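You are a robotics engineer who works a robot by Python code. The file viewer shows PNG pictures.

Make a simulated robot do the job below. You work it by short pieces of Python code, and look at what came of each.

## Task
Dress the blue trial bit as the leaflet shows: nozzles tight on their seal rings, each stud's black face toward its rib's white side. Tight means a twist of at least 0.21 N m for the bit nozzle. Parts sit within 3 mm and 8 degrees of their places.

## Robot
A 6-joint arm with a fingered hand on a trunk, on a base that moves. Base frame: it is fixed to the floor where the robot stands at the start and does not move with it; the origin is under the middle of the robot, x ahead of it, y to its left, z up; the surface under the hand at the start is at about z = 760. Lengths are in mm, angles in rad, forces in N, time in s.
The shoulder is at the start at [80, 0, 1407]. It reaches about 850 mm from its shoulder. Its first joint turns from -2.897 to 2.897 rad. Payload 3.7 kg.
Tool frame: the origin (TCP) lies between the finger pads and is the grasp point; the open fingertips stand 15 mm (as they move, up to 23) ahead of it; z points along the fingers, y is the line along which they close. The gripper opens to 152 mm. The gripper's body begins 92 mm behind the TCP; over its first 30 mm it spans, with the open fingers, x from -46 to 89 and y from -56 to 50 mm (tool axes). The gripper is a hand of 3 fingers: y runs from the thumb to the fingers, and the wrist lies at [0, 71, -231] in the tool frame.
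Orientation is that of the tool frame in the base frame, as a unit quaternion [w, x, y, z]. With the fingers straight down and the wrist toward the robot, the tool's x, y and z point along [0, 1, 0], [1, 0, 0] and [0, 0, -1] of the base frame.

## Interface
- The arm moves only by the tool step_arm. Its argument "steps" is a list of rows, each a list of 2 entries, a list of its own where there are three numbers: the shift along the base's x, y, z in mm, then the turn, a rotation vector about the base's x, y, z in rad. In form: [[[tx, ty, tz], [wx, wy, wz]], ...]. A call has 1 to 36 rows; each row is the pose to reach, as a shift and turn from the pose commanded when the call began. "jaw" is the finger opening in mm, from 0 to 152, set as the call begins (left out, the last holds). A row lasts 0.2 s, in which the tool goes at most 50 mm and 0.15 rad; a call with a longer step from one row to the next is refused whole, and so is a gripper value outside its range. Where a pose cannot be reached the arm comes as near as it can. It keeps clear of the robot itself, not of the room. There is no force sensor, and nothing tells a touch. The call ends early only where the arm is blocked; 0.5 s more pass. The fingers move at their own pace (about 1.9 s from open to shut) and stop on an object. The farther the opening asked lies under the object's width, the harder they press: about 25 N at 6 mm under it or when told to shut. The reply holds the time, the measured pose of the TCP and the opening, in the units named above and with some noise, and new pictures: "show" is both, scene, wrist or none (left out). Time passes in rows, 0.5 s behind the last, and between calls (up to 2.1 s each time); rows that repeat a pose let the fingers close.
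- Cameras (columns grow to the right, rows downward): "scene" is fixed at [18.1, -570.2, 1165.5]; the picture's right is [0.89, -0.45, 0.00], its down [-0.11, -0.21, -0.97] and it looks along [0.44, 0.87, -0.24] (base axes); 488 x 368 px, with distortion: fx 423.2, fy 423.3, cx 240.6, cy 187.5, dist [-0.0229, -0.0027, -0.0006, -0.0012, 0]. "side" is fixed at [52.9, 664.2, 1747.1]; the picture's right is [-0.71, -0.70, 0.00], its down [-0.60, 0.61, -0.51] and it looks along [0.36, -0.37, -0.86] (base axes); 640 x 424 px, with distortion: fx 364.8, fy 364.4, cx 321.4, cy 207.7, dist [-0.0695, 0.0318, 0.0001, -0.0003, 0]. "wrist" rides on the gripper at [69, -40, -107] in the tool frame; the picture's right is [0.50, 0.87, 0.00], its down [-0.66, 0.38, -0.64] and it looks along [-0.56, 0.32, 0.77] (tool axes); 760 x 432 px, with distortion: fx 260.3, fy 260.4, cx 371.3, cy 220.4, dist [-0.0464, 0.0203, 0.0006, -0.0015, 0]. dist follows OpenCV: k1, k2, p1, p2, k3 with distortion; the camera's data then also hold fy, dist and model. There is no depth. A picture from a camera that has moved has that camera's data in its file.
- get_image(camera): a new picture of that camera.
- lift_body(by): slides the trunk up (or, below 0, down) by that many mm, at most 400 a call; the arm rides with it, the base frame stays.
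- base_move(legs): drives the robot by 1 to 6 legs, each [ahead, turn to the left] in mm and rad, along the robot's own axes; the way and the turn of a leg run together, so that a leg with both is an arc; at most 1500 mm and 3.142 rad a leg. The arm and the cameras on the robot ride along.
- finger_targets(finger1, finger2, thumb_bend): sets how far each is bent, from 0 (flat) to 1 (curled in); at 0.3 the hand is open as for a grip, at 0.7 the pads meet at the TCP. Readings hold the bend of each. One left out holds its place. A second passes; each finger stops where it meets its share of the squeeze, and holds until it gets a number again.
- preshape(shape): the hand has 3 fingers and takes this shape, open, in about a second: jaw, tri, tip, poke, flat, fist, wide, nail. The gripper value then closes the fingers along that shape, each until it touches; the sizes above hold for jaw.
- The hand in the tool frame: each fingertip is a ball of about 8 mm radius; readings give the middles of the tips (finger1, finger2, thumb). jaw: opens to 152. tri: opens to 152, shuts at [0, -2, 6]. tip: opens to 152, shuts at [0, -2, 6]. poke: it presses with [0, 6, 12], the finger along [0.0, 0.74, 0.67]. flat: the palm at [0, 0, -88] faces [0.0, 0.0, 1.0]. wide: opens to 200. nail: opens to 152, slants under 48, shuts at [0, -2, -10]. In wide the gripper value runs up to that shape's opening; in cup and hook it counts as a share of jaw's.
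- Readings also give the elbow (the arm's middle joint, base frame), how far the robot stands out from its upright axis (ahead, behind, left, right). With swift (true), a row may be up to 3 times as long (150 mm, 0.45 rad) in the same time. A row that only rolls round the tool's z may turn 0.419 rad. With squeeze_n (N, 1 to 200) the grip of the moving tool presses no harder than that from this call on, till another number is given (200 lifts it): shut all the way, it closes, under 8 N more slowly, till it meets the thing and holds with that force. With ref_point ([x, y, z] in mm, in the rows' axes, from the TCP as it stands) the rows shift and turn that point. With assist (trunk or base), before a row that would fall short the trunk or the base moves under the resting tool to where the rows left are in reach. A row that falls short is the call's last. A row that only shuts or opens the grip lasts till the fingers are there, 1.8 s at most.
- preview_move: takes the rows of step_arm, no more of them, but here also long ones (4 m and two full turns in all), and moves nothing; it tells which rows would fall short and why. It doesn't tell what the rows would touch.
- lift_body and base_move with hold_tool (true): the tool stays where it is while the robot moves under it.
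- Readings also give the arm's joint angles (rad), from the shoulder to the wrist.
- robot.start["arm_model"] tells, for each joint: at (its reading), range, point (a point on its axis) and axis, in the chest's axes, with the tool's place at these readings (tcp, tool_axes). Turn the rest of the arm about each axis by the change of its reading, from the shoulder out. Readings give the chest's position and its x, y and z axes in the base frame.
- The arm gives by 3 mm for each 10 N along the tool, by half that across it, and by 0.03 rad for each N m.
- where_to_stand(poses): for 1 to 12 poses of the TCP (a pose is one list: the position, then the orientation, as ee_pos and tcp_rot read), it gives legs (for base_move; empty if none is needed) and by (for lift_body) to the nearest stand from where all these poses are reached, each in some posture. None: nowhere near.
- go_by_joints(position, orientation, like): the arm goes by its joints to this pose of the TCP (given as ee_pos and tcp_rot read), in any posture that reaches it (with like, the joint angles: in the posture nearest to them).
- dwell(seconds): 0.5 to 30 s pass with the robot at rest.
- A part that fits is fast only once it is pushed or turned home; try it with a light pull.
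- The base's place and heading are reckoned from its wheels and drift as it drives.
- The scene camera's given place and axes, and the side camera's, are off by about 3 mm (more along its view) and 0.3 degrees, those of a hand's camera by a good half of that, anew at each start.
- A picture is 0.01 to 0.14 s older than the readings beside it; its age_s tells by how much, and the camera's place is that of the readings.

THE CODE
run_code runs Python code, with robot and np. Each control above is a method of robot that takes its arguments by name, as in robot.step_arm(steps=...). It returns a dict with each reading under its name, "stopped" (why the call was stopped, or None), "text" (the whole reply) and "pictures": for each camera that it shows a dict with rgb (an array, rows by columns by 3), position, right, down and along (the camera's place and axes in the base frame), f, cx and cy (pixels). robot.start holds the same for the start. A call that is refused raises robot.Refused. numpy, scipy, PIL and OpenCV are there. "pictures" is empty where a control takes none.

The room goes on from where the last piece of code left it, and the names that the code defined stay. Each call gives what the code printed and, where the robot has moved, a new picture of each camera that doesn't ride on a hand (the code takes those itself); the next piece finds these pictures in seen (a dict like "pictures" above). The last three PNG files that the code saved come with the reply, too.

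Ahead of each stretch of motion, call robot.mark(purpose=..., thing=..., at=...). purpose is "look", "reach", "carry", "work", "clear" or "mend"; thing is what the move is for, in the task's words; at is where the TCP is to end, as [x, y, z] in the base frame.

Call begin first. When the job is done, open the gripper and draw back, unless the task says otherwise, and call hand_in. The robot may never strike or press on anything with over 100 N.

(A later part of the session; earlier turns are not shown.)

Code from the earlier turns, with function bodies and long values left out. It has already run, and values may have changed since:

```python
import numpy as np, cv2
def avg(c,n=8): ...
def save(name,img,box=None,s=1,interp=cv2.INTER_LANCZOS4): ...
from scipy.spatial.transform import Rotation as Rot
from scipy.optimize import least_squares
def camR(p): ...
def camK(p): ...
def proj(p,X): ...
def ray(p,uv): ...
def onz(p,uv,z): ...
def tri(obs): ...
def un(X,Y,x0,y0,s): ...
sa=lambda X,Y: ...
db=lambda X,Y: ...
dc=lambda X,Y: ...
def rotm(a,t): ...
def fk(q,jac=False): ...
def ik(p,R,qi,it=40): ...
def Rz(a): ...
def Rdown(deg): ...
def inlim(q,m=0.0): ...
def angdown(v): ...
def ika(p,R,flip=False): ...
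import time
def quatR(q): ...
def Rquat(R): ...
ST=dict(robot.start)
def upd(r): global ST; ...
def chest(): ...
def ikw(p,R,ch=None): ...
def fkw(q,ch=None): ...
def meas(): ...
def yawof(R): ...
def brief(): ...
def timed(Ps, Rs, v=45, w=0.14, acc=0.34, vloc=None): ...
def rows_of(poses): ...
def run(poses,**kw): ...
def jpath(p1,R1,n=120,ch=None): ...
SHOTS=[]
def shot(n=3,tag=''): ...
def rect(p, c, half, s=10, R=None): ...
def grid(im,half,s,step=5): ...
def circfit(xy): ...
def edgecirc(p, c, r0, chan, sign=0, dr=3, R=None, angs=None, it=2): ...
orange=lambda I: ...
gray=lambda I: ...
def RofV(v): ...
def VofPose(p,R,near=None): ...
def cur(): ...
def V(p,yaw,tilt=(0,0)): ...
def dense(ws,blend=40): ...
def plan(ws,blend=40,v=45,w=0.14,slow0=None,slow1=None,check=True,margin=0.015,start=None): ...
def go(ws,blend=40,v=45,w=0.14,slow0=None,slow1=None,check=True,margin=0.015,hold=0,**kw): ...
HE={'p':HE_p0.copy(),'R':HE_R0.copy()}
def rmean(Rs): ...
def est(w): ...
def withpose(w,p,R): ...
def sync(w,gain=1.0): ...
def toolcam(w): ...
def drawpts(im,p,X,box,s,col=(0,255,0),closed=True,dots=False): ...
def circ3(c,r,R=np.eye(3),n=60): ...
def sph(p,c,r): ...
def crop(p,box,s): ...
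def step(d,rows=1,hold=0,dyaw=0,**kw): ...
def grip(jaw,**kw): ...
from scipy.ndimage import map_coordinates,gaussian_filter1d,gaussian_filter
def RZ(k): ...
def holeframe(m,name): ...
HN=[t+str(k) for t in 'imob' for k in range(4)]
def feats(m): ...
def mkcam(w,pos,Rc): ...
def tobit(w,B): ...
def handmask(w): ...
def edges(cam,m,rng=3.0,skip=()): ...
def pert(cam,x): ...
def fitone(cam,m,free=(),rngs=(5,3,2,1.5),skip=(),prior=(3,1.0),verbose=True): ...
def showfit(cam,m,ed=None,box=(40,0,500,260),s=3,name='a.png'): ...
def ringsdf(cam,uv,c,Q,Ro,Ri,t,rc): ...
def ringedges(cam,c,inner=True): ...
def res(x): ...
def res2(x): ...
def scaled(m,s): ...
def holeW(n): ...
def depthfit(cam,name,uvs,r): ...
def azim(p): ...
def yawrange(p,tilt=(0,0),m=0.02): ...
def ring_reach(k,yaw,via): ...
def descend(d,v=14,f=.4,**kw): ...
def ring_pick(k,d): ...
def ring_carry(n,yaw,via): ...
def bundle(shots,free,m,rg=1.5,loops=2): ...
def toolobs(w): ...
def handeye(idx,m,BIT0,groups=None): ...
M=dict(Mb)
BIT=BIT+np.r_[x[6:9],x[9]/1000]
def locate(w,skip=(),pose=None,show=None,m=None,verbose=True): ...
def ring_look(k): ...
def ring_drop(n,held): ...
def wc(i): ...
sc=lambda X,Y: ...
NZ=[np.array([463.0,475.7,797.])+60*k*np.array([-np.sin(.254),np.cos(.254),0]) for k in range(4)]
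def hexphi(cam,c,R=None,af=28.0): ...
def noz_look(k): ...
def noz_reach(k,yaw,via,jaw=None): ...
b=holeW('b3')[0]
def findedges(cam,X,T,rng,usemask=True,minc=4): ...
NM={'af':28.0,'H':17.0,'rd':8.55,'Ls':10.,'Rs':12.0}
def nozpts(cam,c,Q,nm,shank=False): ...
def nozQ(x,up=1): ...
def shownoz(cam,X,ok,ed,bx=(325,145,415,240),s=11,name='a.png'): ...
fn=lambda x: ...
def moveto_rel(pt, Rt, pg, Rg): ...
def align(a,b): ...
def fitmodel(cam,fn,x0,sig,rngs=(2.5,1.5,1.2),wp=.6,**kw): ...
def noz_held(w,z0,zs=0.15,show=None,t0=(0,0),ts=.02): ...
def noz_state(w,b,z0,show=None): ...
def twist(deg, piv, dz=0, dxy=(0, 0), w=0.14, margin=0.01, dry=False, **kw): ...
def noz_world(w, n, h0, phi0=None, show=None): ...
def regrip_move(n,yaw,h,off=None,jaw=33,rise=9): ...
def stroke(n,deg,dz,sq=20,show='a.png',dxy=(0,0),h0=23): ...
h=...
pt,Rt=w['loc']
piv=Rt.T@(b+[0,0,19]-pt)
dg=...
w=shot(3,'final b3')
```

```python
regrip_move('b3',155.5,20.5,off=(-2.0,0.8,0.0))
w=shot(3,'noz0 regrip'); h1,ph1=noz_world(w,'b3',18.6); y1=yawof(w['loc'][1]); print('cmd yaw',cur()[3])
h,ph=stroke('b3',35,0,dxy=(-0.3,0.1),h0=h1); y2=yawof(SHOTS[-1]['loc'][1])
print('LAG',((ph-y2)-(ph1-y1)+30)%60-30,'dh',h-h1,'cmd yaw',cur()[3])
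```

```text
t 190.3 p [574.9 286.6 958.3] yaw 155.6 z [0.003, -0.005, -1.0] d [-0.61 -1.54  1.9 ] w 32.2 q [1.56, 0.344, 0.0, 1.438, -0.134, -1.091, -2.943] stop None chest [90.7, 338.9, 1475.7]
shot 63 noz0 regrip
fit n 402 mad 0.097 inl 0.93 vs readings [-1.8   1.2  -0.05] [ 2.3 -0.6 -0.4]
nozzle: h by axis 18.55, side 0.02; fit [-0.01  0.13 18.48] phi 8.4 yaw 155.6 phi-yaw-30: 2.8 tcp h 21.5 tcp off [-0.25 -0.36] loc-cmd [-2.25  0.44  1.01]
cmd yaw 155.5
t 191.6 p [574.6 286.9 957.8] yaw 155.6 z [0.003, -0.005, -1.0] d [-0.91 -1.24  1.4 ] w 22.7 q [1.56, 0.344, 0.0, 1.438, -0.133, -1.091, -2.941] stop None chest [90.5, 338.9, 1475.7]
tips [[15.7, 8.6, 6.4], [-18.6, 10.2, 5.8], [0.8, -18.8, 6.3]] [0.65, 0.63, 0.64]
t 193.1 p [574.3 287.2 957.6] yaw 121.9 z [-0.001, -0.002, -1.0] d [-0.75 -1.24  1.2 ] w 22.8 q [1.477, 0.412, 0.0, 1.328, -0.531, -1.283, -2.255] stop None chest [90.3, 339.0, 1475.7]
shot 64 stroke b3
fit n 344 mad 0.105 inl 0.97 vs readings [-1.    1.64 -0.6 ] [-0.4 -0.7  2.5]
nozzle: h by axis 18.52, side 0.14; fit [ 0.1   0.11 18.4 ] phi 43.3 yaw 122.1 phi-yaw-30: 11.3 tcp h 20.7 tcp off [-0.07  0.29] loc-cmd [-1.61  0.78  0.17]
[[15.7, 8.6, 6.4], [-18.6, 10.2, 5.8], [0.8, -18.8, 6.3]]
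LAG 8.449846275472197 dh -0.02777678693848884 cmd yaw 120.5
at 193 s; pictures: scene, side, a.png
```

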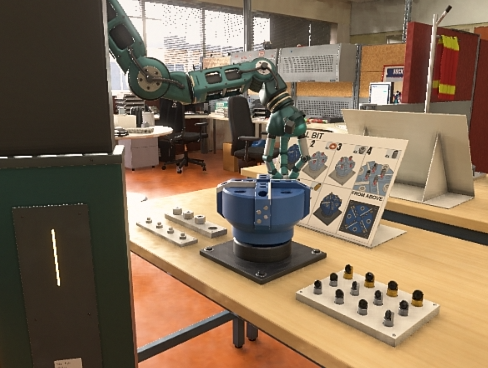

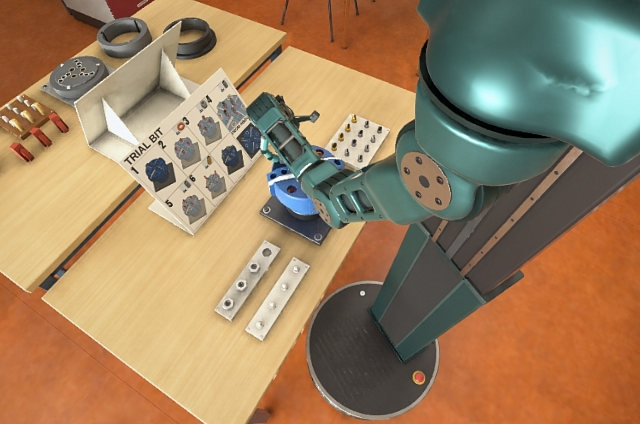

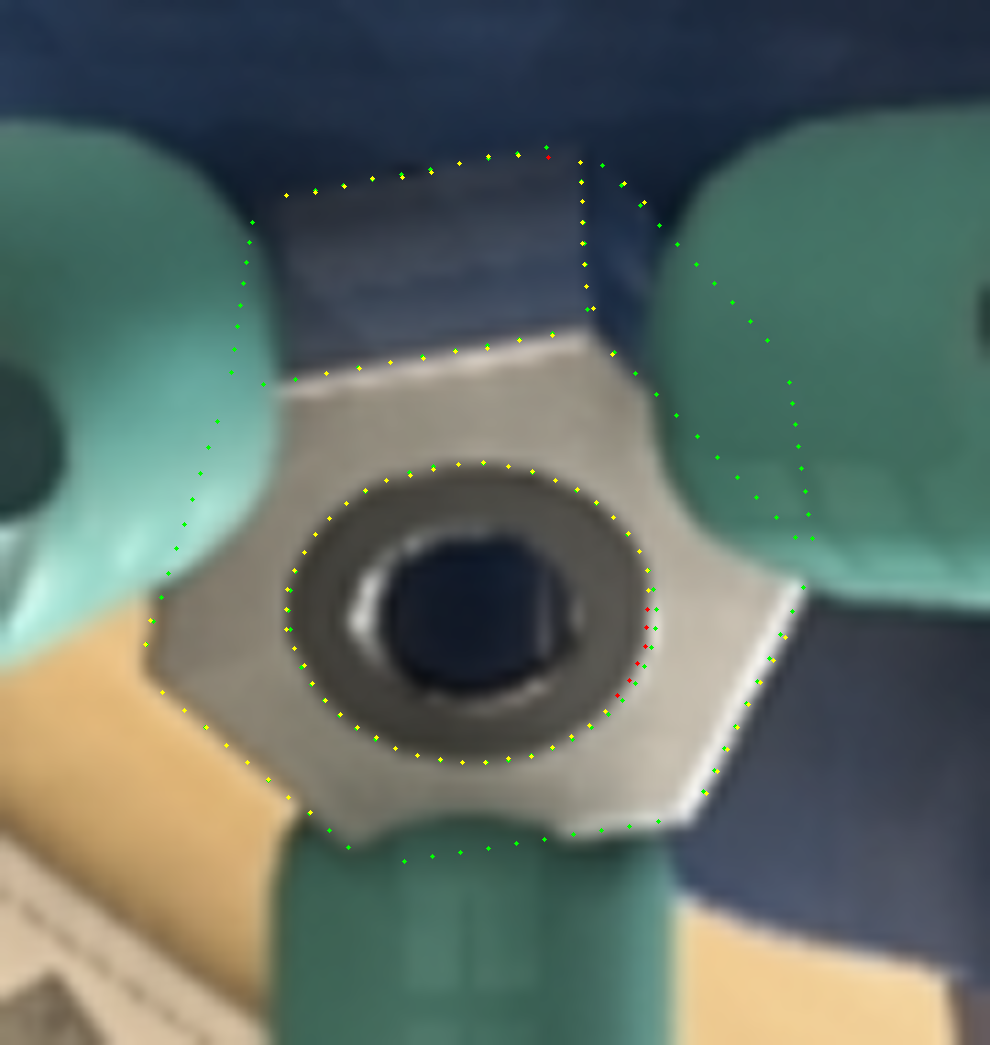

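```python
robot.mark(purpose='clear',thing='bit nozzle',at=[573,289,1000])
grip(33)
w,d=noz_reach(1,139,[V([470,480,1000],135)],jaw=40)
save('a.png',w['rgb'],(270,100,470,270),5)
```

```text
t 194.4 p [575.6 287.1 956.1] yaw 120.6 z [-0.004, -0.009, -1.0] d [ 0.55 -1.34 -0.3 ] w 33.9 q [1.47, 0.419, 0.0, 1.314, -0.55, -1.292, -2.229] stop None chest [90.6, 338.8, 1475.7]
tips [[20.8, 12.8, 6.0], [-21.3, 13.2, 6.0], [-0.3, -23.5, 6.3]] [0.62, 0.61, 0.61]
t 197.3 p [447.3 530.1 824. ] yaw 138.9 z [-0.001, -0.003, -1.0] d [-0.62 -3.67  1.  ] w 39.4 q [0.801, 0.129, 0.0, 1.234, -0.71, -1.197, -1.698] stop None chest [90.4, 339.1, 1475.7]
shot 65 noz1
nozzle [447.68 533.38 797.  ] 8.59 0.05 phi (np.float64(47.5), 1.24) d [  0.15   2.07 -25.73]
at 197 s; pictures: scene, side, a.png
```

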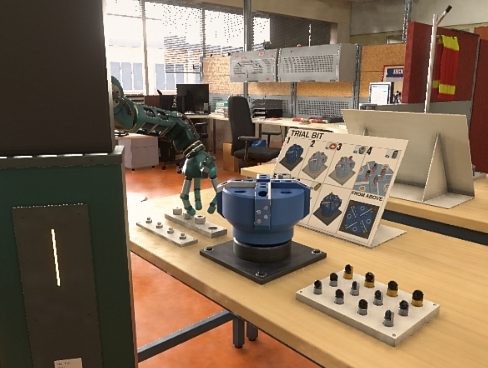

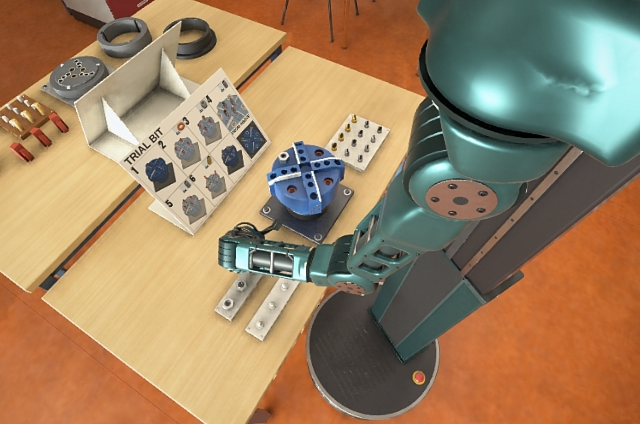

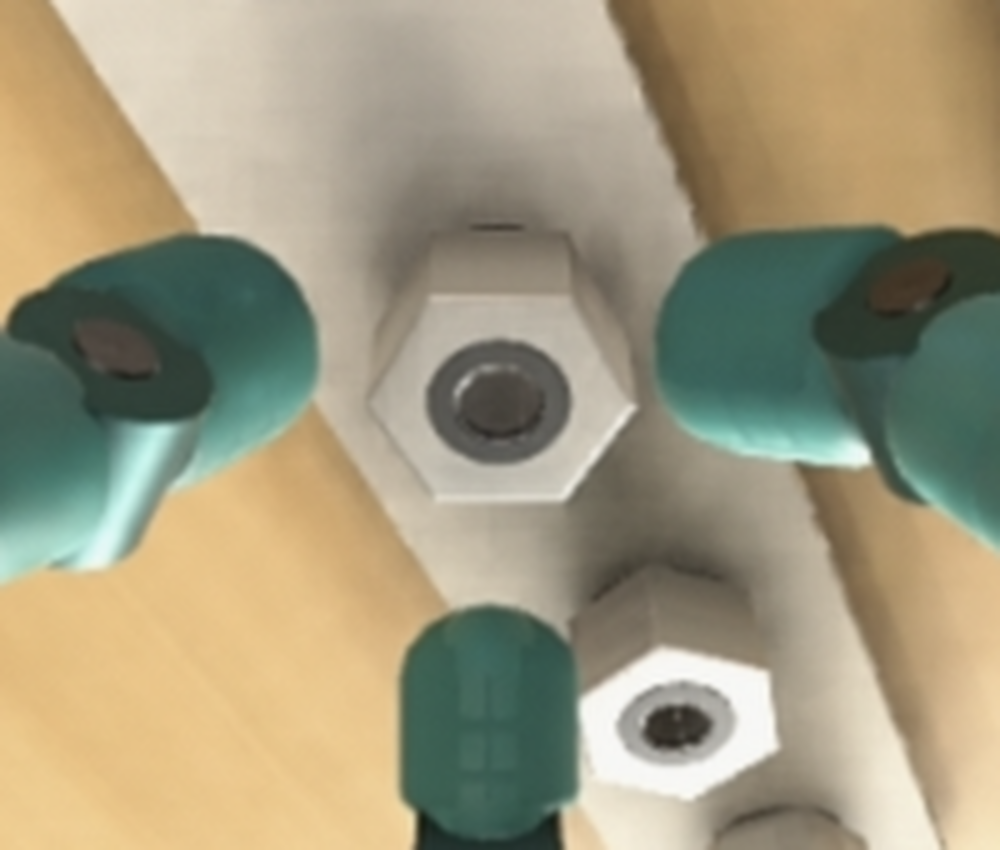

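```python
for k in range(4): NZ[k][2]=798.2
def noz_look(k,w=None):
    w=w or shot(2,'noz%d'%k); p,R=est(w); ww=withpose(w,p,R); c,r,e=edgecirc(ww,NZ[k],8.55,gray,1,dr=3,it=3)
    d=c-(p+R@[0,0.5,0.0]); print('nozzle',c,round(r,2),round(e,2),'phi',hexphi(ww,c),'d',d); return w,d
def lat(d,dead=0.8): 
    d=np.array(d,float); n=np.hypot(d[0],d[1]); d[:2]*=max(0.5,(n-dead)/max(n,1e-6)); return d
def noz_pick(k,d):
    descend(lat(d,1.0)); w,d=noz_look(k)
    if np.hypot(d[0],d[1])>2.4 or abs(d[2])>2.2: step(lat(d,1.0)*[1,1,.7]); w,d=noz_look(k)
    grip(0,squeeze_n=20); return -d[2]
def noz_carry(n,yaw,z0,via=()):
    b=holeW(n)[0]; robot.mark(purpose='carry',thing='bit nozzle',at=[float(x) for x in b+[0,0,24]])
    c=cur(); go([V([c[0],c[1],1012],c[3])]+list(via)+[V([b[0],b[1],1012],yaw),V(b+[0,0,44],yaw)],blend=[70]+[40]*len(via)+[22],slow0=(14,10))
    w=shot(3,'noz over '+n); locate(w); return noz_state(w,b,z0,'a.png')
def noz_held(w,z0,zs=0.6,show=None,t0=(0,0),ts=.015):
    tc=toolcam(w); c0=edgecirc(tc,onz(tc,(370,203),z0),8.6,gray,1,dr=5,it=3)[0]
    fn=lambda x:nozpts(tc,x[:3],nozQ(x,-1),NM,True)
    x,ed=fitmodel(tc,fn,np.r_[c0,0,t0],[2,2,zs,10,ts,ts])
    print('held',x[:4],x[4:6].round(3).tolist(),'mad %.2f'%np.median(np.abs(ed[3])),len(ed[0]))
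    if show: X,T,ok=fn(x); shownoz(tc,X,ok,ed,name=show)
    return x
w,d=noz_look(1,SHOTS[-1]); z0=noz_pick(1,d)
e,hx=noz_carry('b2',139,z0); print(ST['fingertips'])
```

```text
nozzle [447.54 532.66 798.2 ] 8.51 0.05 phi (np.float64(48.0), 1.25) d [  0.01   1.35 -25.13]
t 198.5 p [448.1 533.2 797.6] yaw 138.9 z [-0.003, -0.003, -1.0] d [ 0.17 -1.25 -0.27] w 39.4 q [0.792, 0.169, 0.0, 1.072, -0.747, -1.114, -1.604] stop None chest [90.5, 338.9, 1475.7]
shot 66 noz1
nozzle [447.71 532.96 798.2 ] 8.5 0.05 phi (np.float64(47.5), 1.32) d [ 0.39 -1.42  0.65]
t 199.7 p [448.2 533.3 797.6] yaw 138.9 z [-0.003, -0.003, -1.0] d [ 0.27 -1.15 -0.27] w 22.4 q [0.792, 0.169, 0.0, 1.072, -0.747, -1.114, -1.606] stop None chest [90.6, 338.9, 1475.7]
tips [[16.9, 9.2, 6.3], [-18.1, 10.3, 5.6], [0.5, -17.8, 6.4]] [0.64, 0.64, 0.64]
t 203.4 p [522.2 199.3 981.5] yaw 138.9 z [-0.003, -0.003, -1.0] d [ 0.72 -2.11  1.6 ] w 23.1 q [1.758, 0.309, 0.0, 1.585, -0.19, -1.222, -2.866] stop None chest [90.6, 338.9, 1475.7]
shot 67 noz over b2
fit n 162 mad 0.200 inl 0.72 vs readings [-1.76  1.22  0.19] [ 3.5 -5.5  0. ]
held [ 0.29 -0.16 -0.28 -0.66] [-0.006, 0.017] mad 0.11 102
axis [0.013, 0.008, 1.0] top [-1.83 -0.41 45.79] tip [-2.21 -0.65 16.79]
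[[15.5, 8.8, 5.0], [-18.1, 10.3, 5.6], [0.5, -17.8, 6.4]]
at 203 s; pictures: scene, side, a.png
```

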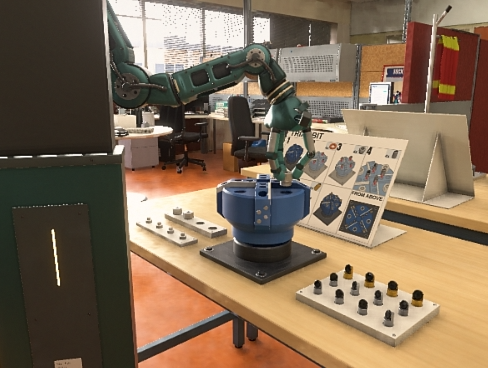

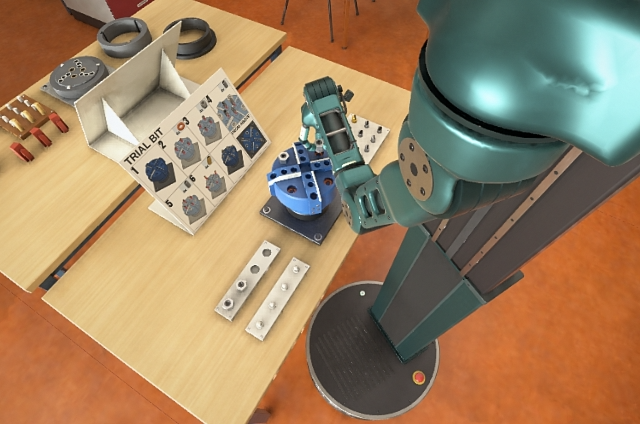

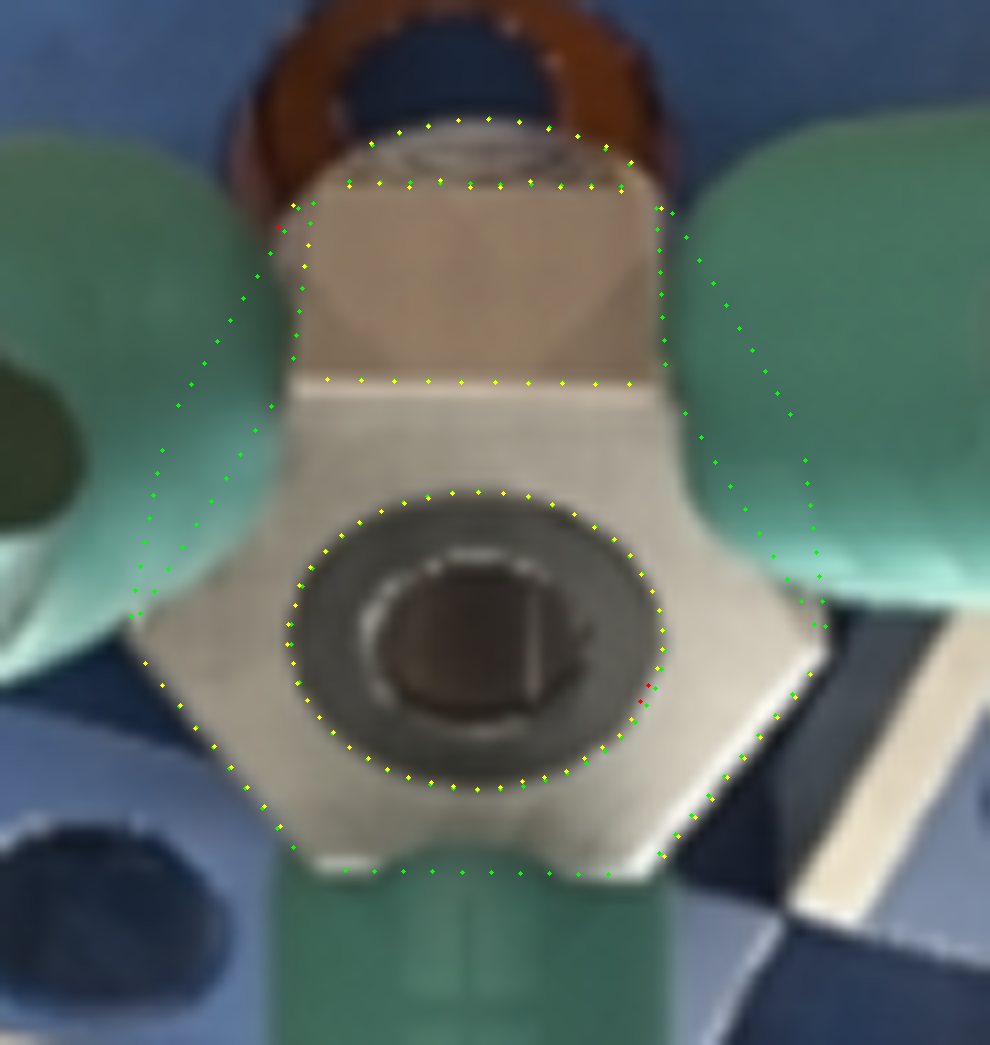

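```python
w=SHOTS[-1]; showfit(w['cb'],M,w['ed'],box=(200,40,560,340),s=4)
```

```text
at 203 s; pictures: a.png
```

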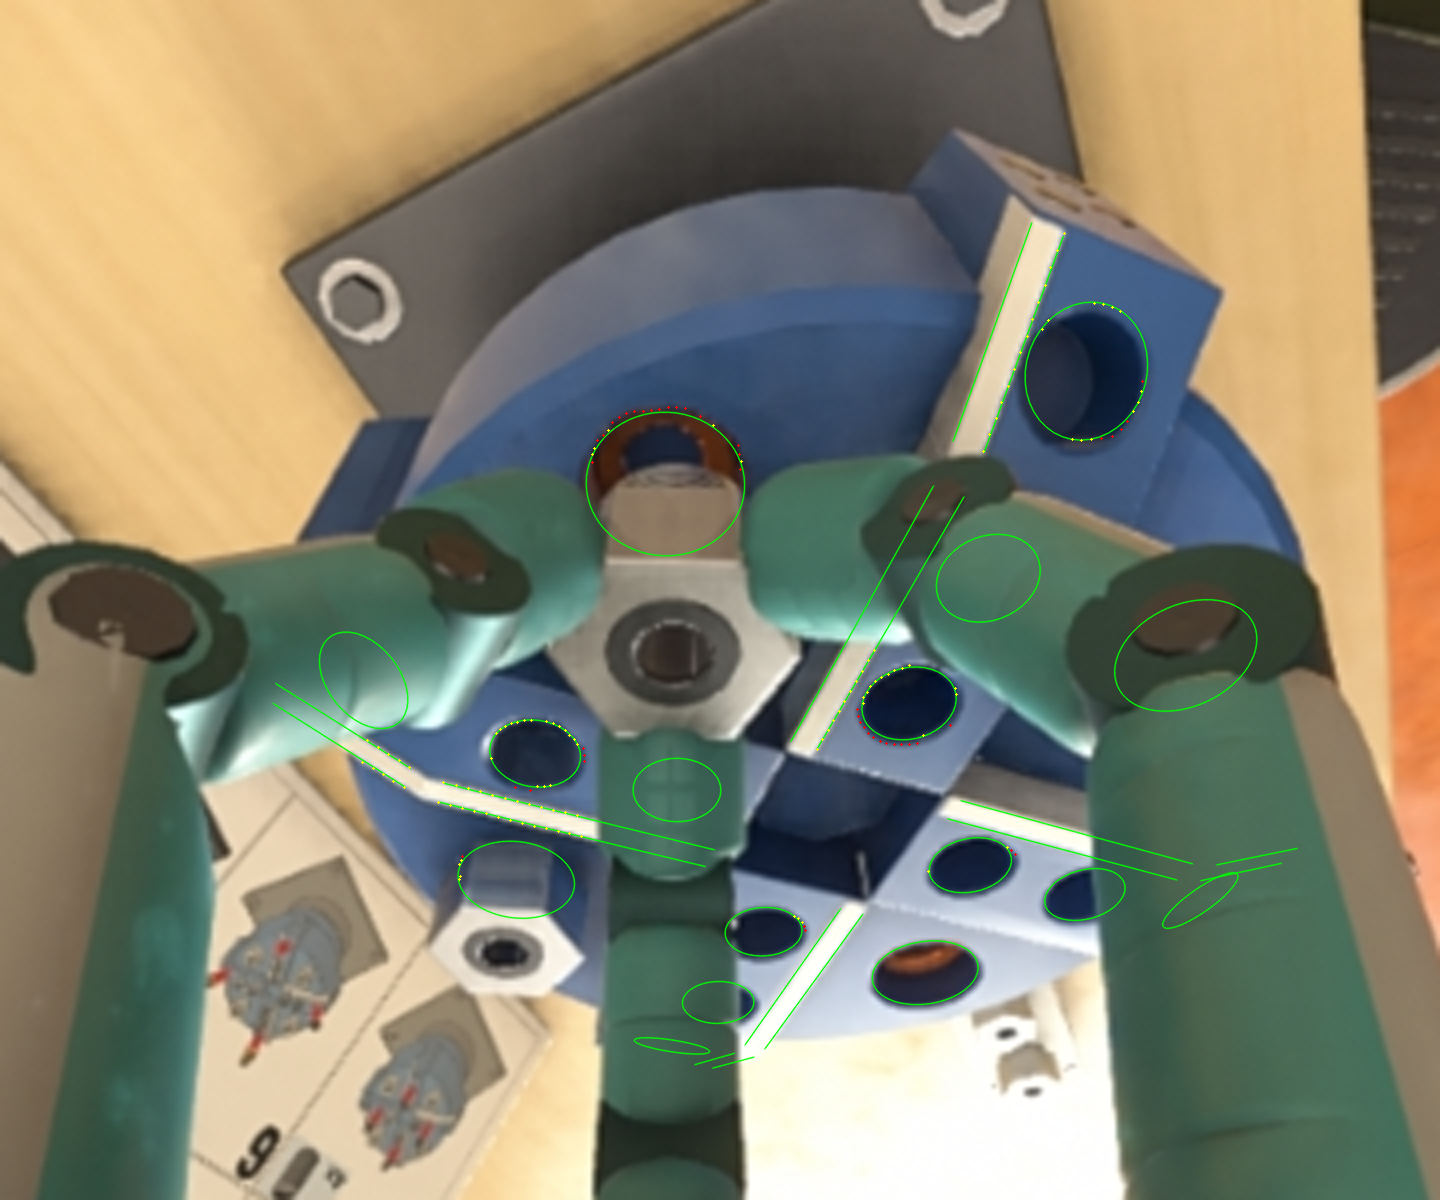

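```python
FILLED={'b3'}
def visible(cam,m,skip=()):
    X,N,ids=feats(m); uv=proj(cam,X); t=proj(cam,X+.1*N[:,3:6])-uv; nn=proj(cam,X+.1*N[:,:3])-uv
    t/=np.linalg.norm(t,axis=1,keepdims=True); n=np.c_[-t[:,1],t[:,0]]; n*=np.sign((n*nn).sum(1))[:,None]
    v=cam['position']-X; v/=np.linalg.norm(v,axis=1,keepdims=True); up=(v*N[:,6:]).sum(1); inw=(v*N[:,:3]).sum(1)
    kind=np.array([i[0] for i in ids]); ish=np.isin(kind,list('imob'))
    ok=(uv[:,0]>5)&(uv[:,0]<754)&(uv[:,1]>4)&(uv[:,1]<426)&(up>0.35)&(((X-cam['position'])@cam['along'])>20)&~np.isin(ids,list(skip))
    ok&=~(ish&(inw>0.85*up)); ok&=~(np.isin(kind,['t','v'])&(inw<0.02))
    if 'mask' not in cam: cam['mask']=handmask(cam)
    ui=np.clip(np.round(uv).astype(int),0,[759,431]); ok&=~cam['mask'][ui[:,1],ui[:,0]]
    return X,uv,n,ok,ish
def edges(cam,m,rng=3.0,skip=()):
    X,uv,n,ok,ish=visible(cam,m,skip); i0=np.where(ok)[0]; uv,n,ish=uv[i0],n[i0],ish[i0]
    s=np.arange(-rng-1.5,rng+1.51,0.1); S=(uv[:,None]+s[None,:,None]*n[:,None])
    if 'coef' not in cam:
        from scipy.ndimage import spline_filter
        cam['coef']=[spline_filter(cam['rgb'][...,c].astype(np.float32),3,output=np.float32) for c in range(3)]
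    pr=np.stack([map_coordinates(cam['coef'][c],[S[...,1],S[...,0]],order=3,mode='nearest',prefilter=False) for c in range(3)],-1)
    g=gaussian_filter1d(pr.mean(2),4,axis=1,order=1,mode='nearest')*10; g[:,:15]=0; g[:,-15:]=0
    j=g.argmax(1); ok=(j>16)&(j<len(s)-17)&(g.max(1)>5)
    ar=np.arange(len(i0)); lo=pr[ar,np.clip(j-14,0,len(s)-1)]; hi=pr[ar,np.clip(j+14,0,len(s)-1)]
    blue=lambda c:(c[:,2]>c[:,0]*1.03+2)&(c[:,2]>c[:,1]*1.02)
    ok&=np.where(ish,blue(hi)&(lo.mean(1)<120),blue(lo)&(hi.mean(1)>120))
    return i0[ok],(uv+s[j][:,None]*n)[ok],n[ok]
def coarse(cam,m,skip,span=4.0,st=1.0):
    X,uv,n,ok,ish=visible(cam,m,skip); X,n=X[ok],n[ok]
    I=gaussian_filter(cam['rgb'].astype(np.float32).mean(2),1.0); gy,gx=np.gradient(I); out=[]
    G=np.arange(-span,span+.01,st)
    for a in G:
        for b_ in G:
            for c in G[1:-1]:
                d=np.array([a,b_,c]); u=proj(cam,X-d); ui=np.clip(np.round(u).astype(int),0,[759,431])
                g=gx[ui[:,1],ui[:,0]]*n[:,0]+gy[ui[:,1],ui[:,0]]*n[:,1]; out.append((np.tanh(g/15).sum(),d))
    out.sort(key=lambda z:-z[0]); return [o[1] for o in out[:12]]
def locate(w,skip=(),pose=None,show=None,m=None,verbose=True):
    m=m or M; p,R=est(w) if pose is None else pose; skip=tuple(skip)+tuple(FILLED)
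    if 'mask' not in w: w['mask']=handmask(w)
    cb=tobit(withpose(w,p,R),BIT); edges(cb,m); best=None
    ds=coarse(cb,m,skip); tries=[(pert(cb,np.r_[d,0,0,0]),(2.5,2,1.5)) for d in ds[:1]]+[(cb,(4,3,2,1.5))]+[(pert(cb,np.r_[d,0,0,0]),(3,2,1.5)) for d in ds[1::2]]
    for k,(c0,rg) in enumerate(tries):
        try: cf,_,ed=fitone(c0,m,(),rg,skip,prior=(3,.3),verbose=False)
        except Exception as ex: continue
        sc=np.exp(-(ed[3]/.3)**2).sum()
        if best is None or sc>best[0]: best=(sc,cf,ed)
        if k>=1 and np.mean(np.abs(best[2][3])<.5)>.88: break
    sc,cf,ed=best; cf.pop('coef',None)
    Q=Rz(BIT[3]); Rc=camR(cf)@Q.T; Rt=Rc.T@HE['R']; pt=Q@cf['position']+BIT[:3]-Rt@HE['p']
    w['cb']=cf; w['ed']=ed; w['loc']=(pt,Rt); w['q']=float(np.mean(np.abs(ed[3])<.5))
    if verbose: print('fit n',len(ed[0]),'mad %.3f'%np.median(np.abs(ed[3])),'inl %.2f'%w['q'],'vs readings',pt-p,(Rot.from_matrix(Rt@R.T).as_rotvec()*1e3).round(1))
    if show: showfit(cf,m,ed,box=(0,0,760,300),s=2,name=show)
    return pt,Rt
t=time.time(); locate(w); print(time.time()-t); showfit(w['cb'],M,w['ed'],box=(200,40,560,340),s=4)
b=holeW('b2')[0]; e,hx=noz_state(w,b,z0)
```

```text
fit n 308 mad 0.273 inl 0.71 vs readings [-2.65 -0.    1.44] [ -4.4 -18.1  -1.1]
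1.2806384563446045
held [ 0.29 -0.16 -0.28 -0.66] [-0.006, 0.017] mad 0.11 102
axis [0.0, 0.016, 1.0] top [-2.72 -1.63 47.03] tip [-2.73 -2.1  18.04]
at 203 s; pictures: a.png
```

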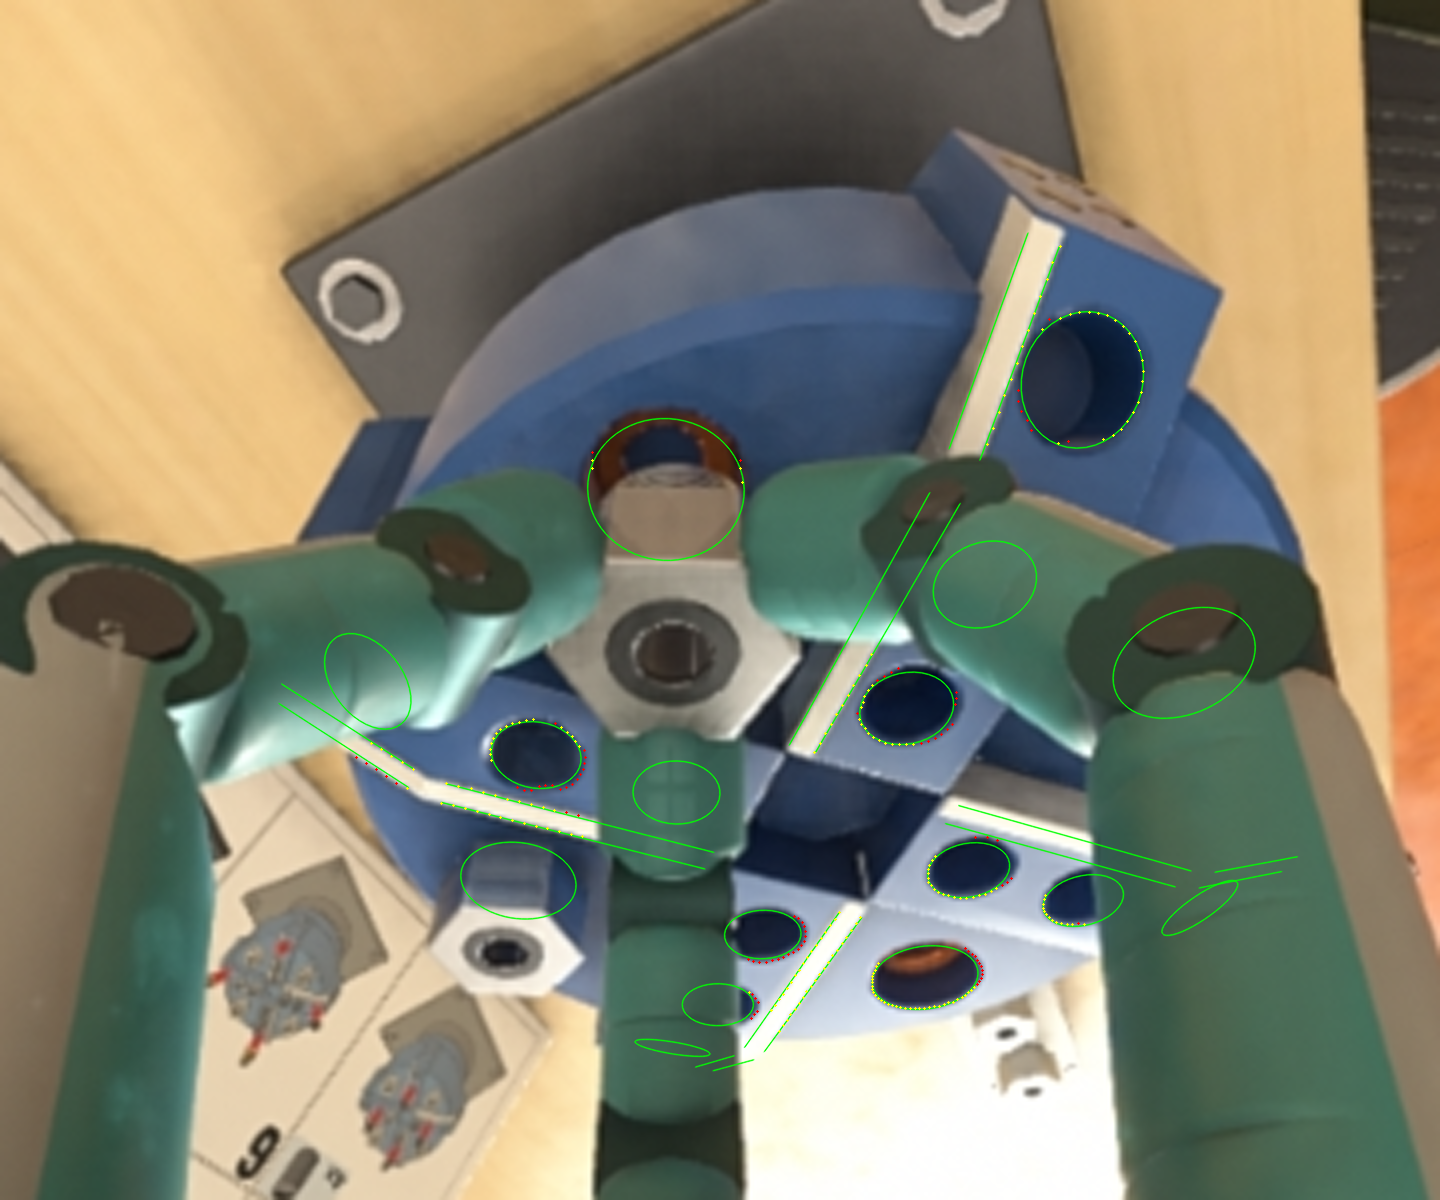

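```python
for k in range(4):
    M['x1%d'%k]=M['x1']; M['al%d'%k]=M['al']; M['br%d'%k]=0.; M['bt%d'%k]=0.
M['ch']=1.0
def holeframe(m,name):
    t,k=name[0],int(name[1]); Q=RZ(k)
    if t=='i': return Q@[m['ri%d'%k],m['yo'],0],Q,m['rho']
    if t=='m': return Q@[m['rm%d'%k],m['yo'],0],Q,m['rho']
    if t=='o':
        T=rotm(np.array([0,1.,0]),m['al%d'%k]); return Q@(np.array([m['x1%d'%k],m['yo'],0])+m['so%d'%k]*T[:,0]),Q@T,m['rhog']
    Q=Rz(k*np.pi/2+np.pi/4); return Q@[m['rb']+m['br%d'%k],m['bt%d'%k],-m['hb']],Q,m['rhob']
_fc={}
def feats(m):
    key=tuple(m.values())
    if key in _fc: return _fc[key]
    X=[];N=[];ids=[]
    for n in HN:
        c,Q,r=holeframe(m,n); a=np.linspace(0,2*np.pi,64 if n[0]=='b' else 40,endpoint=False); ca,sa_=np.cos(a)[:,None],np.sin(a)[:,None]
        d=ca*Q[:,0]+sa_*Q[:,1]
        X.append(c-m['ch']*Q[:,2]+r*d); N.append(np.c_[d,ca*Q[:,1]-sa_*Q[:,0],np.tile(Q[:,2],(len(a),1))]); ids+=[n]*len(a)
    ex,ey,ez=np.eye(3)
    for k in range(4):
        Q=RZ(k); T=rotm(ey,m['al%d'%k]); x1=m['x1%d'%k]
        def add(P,nrm,tan,up,name):
            X.append(P@Q.T); N.append(np.tile(np.r_[Q@nrm,Q@tan,Q@up],(len(P),1))); ids.extend([name+str(k)]*len(P))
        s=np.linspace(.05,.95,24)[:,None]
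        top=lambda y:np.array([m['x0'],y,m['zs']])+s*(x1-m['x0'])*ex
        add(top(m['w1']),ey,ex,ez,'s'); add(top(m['w2']),-ey,ex,ez,'t')
        s2=np.linspace(.1,.88,14)[:,None]
        sl=lambda y:np.array([x1,y,0])+m['zs']*T[:,2]+s2*m['se']*T[:,0]
        add(sl(m['w1']),ey,T[:,0],T[:,2],'u'); add(sl(m['w2']),-ey,T[:,0],T[:,2],'v')
    if len(_fc)>300: _fc.clear()
    _fc[key]=(np.vstack(X),np.vstack(N),np.array(ids)); return _fc[key]
def bundle(shots,free,m,rgs=(2.5,1.5),skips={}):
    m=dict(m); cams=[dict(SHOTS[i]['cb']) for i in shots]
    for rg in rgs:
        E=[edges(c,m,rg,skips.get(i,())) for c,i in zip(cams,shots)]; m0=dict(m); nf=len(free)
        def mk(x):
            mm=dict(m0)
            for k,v in zip(free,x[:nf]): mm[k]=m0[k]+v*(0.02 if k[:2]=='al' else 1)
            return mm
        def res(x):
            X=feats(mk(x))[0]
            return np.concatenate([((proj(pert(c,x[nf+6*j:nf+6*j+6]),X[e[0]])-e[1])*e[2]).sum(1) for j,(c,e) in enumerate(zip(cams,E))]+[x*.05])
        r=least_squares(res,np.zeros(nf+6*len(cams)),loss='cauchy',f_scale=max(.25,rg/5),max_nfev=15)
        m=mk(r.x); cams=[pert(c,r.x[nf+6*j:nf+6*j+6]) for j,c in enumerate(cams)]
        print('mad',np.median(np.abs(r.fun)))
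    return m,cams
sh=[6,9,12,16,20,24,28,30,34,39,64,67]
w['cb']=tobit(withpose(w,*est(w)),BIT)
free=['ri0','ri1','ri2','ri3','rm0','rm1','rm2','rm3','rho','rhog','hb','rhob','w1','w2','zs','ch']+[a+str(k) for a in ('so','x1','al','bt') for k in range(4)]+['br1','br2','br3']
Mb,cams=bundle(sh,free,M,(4,2.5,1.5),{i:('b3',) for i in (39,64,67)})
print({k:round(float(Mb[k]),3) for k in free})
w['cb']=cams[-1]; ed=edges(cams[-1],Mb,1.5,('b3',)); e_=((proj(cams[-1],feats(Mb)[0][ed[0]])-ed[1])*ed[2]).sum(1)
showfit(cams[-1],Mb,ed+(e_,),box=(200,40,560,340),s=4)
```

```text
mad 0.17698152459212707
mad 0.13933480783083196
mad 0.11329600613709212
{'ri0': 32.976, 'ri1': 30.908, 'ri2': 32.936, 'ri3': 30.923, 'rm0': 59.982, 'rm1': 57.836, 'rm2': 59.923, 'rm3': 57.868, 'rho': 8.139, 'rhog': 9.675, 'hb': 14.095, 'rhob': 12.823, 'w1': 11.37, 'w2': 16.428, 'zs': 0.154, 'ch': 1.084, 'so0': 17.658, 'so1': 17.444, 'so2': 17.79, 'so3': 17.88, 'x10': 75.138, 'x11': 75.176, 'x12': 74.417, 'x13': 74.523, 'al0': 0.438, 'al1': 0.445, 'al2': 0.417, 'al3': 0.43, 'bt0': -0.097, 'bt1': 0.072, 'bt2': 0.006, 'bt3': 0.131, 'br1': -0.09, 'br2': -0.109, 'br3': -0.094}
at 203 s; pictures: a.png
```

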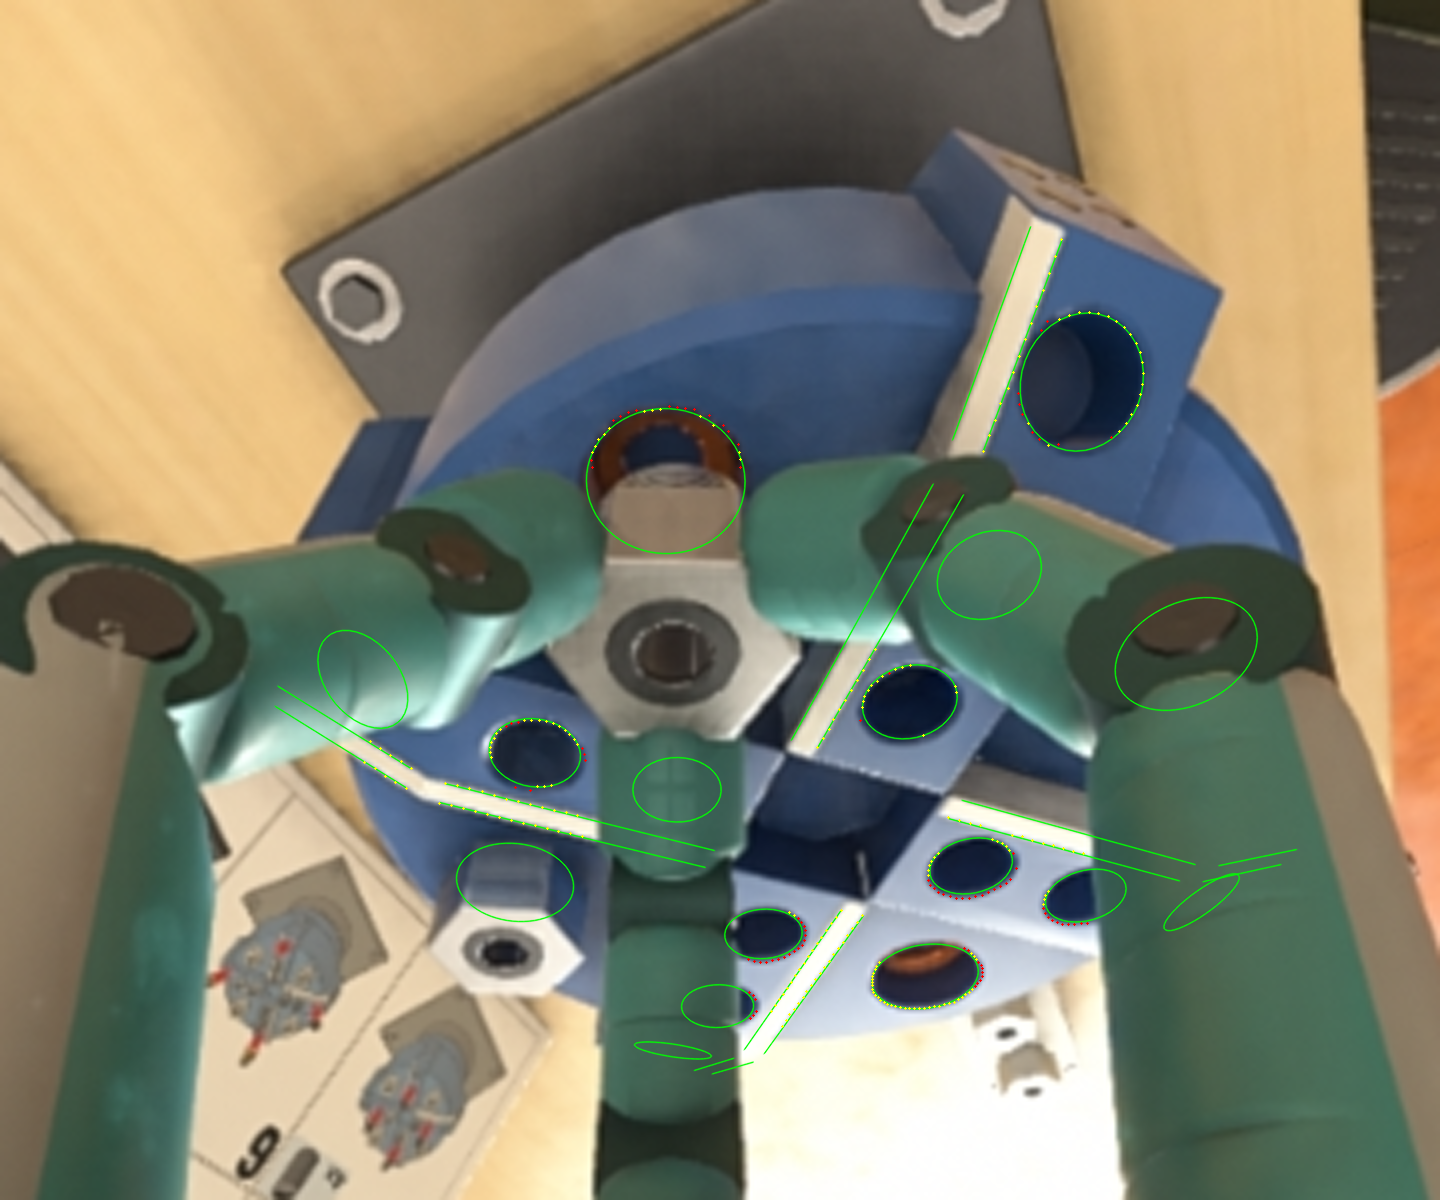

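```python
for k in range(4): M.update({'so%d'%k:17.6,'x1%d'%k:75.0,'al%d'%k:np.radians(25)})
M.update(rho=8.15,rhog=9.68,rhob=12.84,ch=1.05,zs=.18,hb=14.05)
for i in (20,28,39,67): locate(SHOTS[i])
def noz_insert(n,z0):
    b=holeW(n)[0]; w=SHOTS[-1]; e,hx=noz_state(w,b,z0); z0=hx[2]
    descend(lat([-e[0],-e[1],2.5-e[2]],0.8),v=10,f=.6)
    for it in range(3):
        w=shot(3,'noz mouth '+n); e,hx=noz_state(w,b,z0,'a.png')
        if np.hypot(e[0],e[1])<1.1: break
        step(np.r_[-e[:2]*.65,0])
    step([-e[0]*.5,-e[1]*.5,-(e[2]+29-23.0)],rows=4)
    w=shot(3,'noz in '+n); r=noz_world(w,n,24.5,show='b.png'); print(ST['fingertips']); return r
h,ph=noz_insert('b2',z0)
```

```text
fit n 522 mad 0.104 inl 0.92 vs readings [ 0.24 -0.07  0.56] [ 0.2 -1.6 -1.4]
fit n 393 mad 0.100 inl 0.97 vs readings [-1.22  0.98 -0.31] [ 2.3 -0.2 -0.9]
fit n 369 mad 0.115 inl 0.96 vs readings [-0.2  -1.18  0.63] [-0.8 -0.3 -1.3]
fit n 328 mad 0.276 inl 0.70 vs readings [-1.33  2.13  0.21] [-7.4 -0.3  2.2]
held [ 0.29 -0.16 -0.28 -0.66] [-0.006, 0.017] mad 0.11 102
axis [0.018, 0.019, 1.0] top [-1.4   0.5  45.81] tip [-1.92 -0.05 16.82]
t 204.7 p [523.  201.  964.3] yaw 138.9 z [-0.001, -0.003, -1.0] d [ 0.4  -0.44 -1.28] w 23.1 q [1.754, 0.302, 0.0, 1.534, -0.197, -1.164, -2.85] stop None chest [90.7, 338.8, 1475.7]
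shot 68 noz mouth b2
fit n 295 mad 0.232 inl 0.71 vs readings [-1.29  0.94  0.48] [-4.5 -1.1 -0.2]
held [ 0.21 -0.13 -0.14 -0.5 ] [-0.006, 0.01] mad 0.11 101
axis [0.012, 0.01, 1.0] top [-0.36  1.47 29.32] tip [-0.7   1.19  0.32]
t 205.4 p [523.2 200.9 964.5] yaw 138.9 z [-0.001, -0.003, -1.0] d [ 0.14  0.23 -1.08] w 23.1 q [1.754, 0.302, 0.0, 1.534, -0.197, -1.164, -2.85] stop None chest [90.8, 338.8, 1475.7]
shot 69 noz mouth b2
fit n 302 mad 0.279 inl 0.60 vs readings [-1.34  1.21  0.48] [-10.2  -2.7   1.5]
held [ 0.22 -0.13 -0.15 -0.7 ] [-0.004, 0.013] mad 0.11 103
axis [0.011, 0.02, 1.0] top [-0.21  1.64 29.53] tip [-0.51  1.07  0.54]
t 206.1 p [522.8 199.2 965.4] yaw 138.9 z [-0.001, -0.003, -1.0] d [-0.59 -0.78 -0.18] w 23.1 q [1.756, 0.305, 0.0, 1.527, -0.195, -1.161, -2.852] stop None chest [90.9, 338.7, 1475.7]
shot 70 noz mouth b2
fit n 277 mad 0.266 inl 0.68 vs readings [-0.67  0.81  0.31] [-13.    3.2   4.4]
held [ 0.22 -0.13 -0.15 -0.83] [-0.006, 0.013] mad 0.10 103
axis [0.018, 0.02, 1.0] top [ 0.96 -0.01 29.34] tip [ 0.44 -0.6   0.35]
t 207.4 p [523.7 199.3 961. ] yaw 138.9 z [0.001, -0.002, -1.0] d [ 0.53 -0.98  1.77] w 23.4 q [1.759, 0.302, 0.0, 1.517, -0.194, -1.143, -2.85] stop None chest [90.8, 339.3, 1475.8]
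shot 71 noz in b2
fit n 249 mad 0.210 inl 0.71 vs readings [-1.21  2.26  0.29] [-20.6  -2.    6.1]
nozzle: h by axis 25.73, side 0.09; fit [ 0.06  0.36 25.43] phi 48.9 yaw 139.3 phi-yaw-30: -0.4 tcp h 24.8 tcp off [0.21 0.74] loc-cmd [-1.48  1.87  1.47]
[[15.5, 8.8, 5.0], [-18.1, 10.3, 5.6], [0.5, -17.8, 6.4]]
at 207 s; pictures: scene, side, a.png, b.png
```

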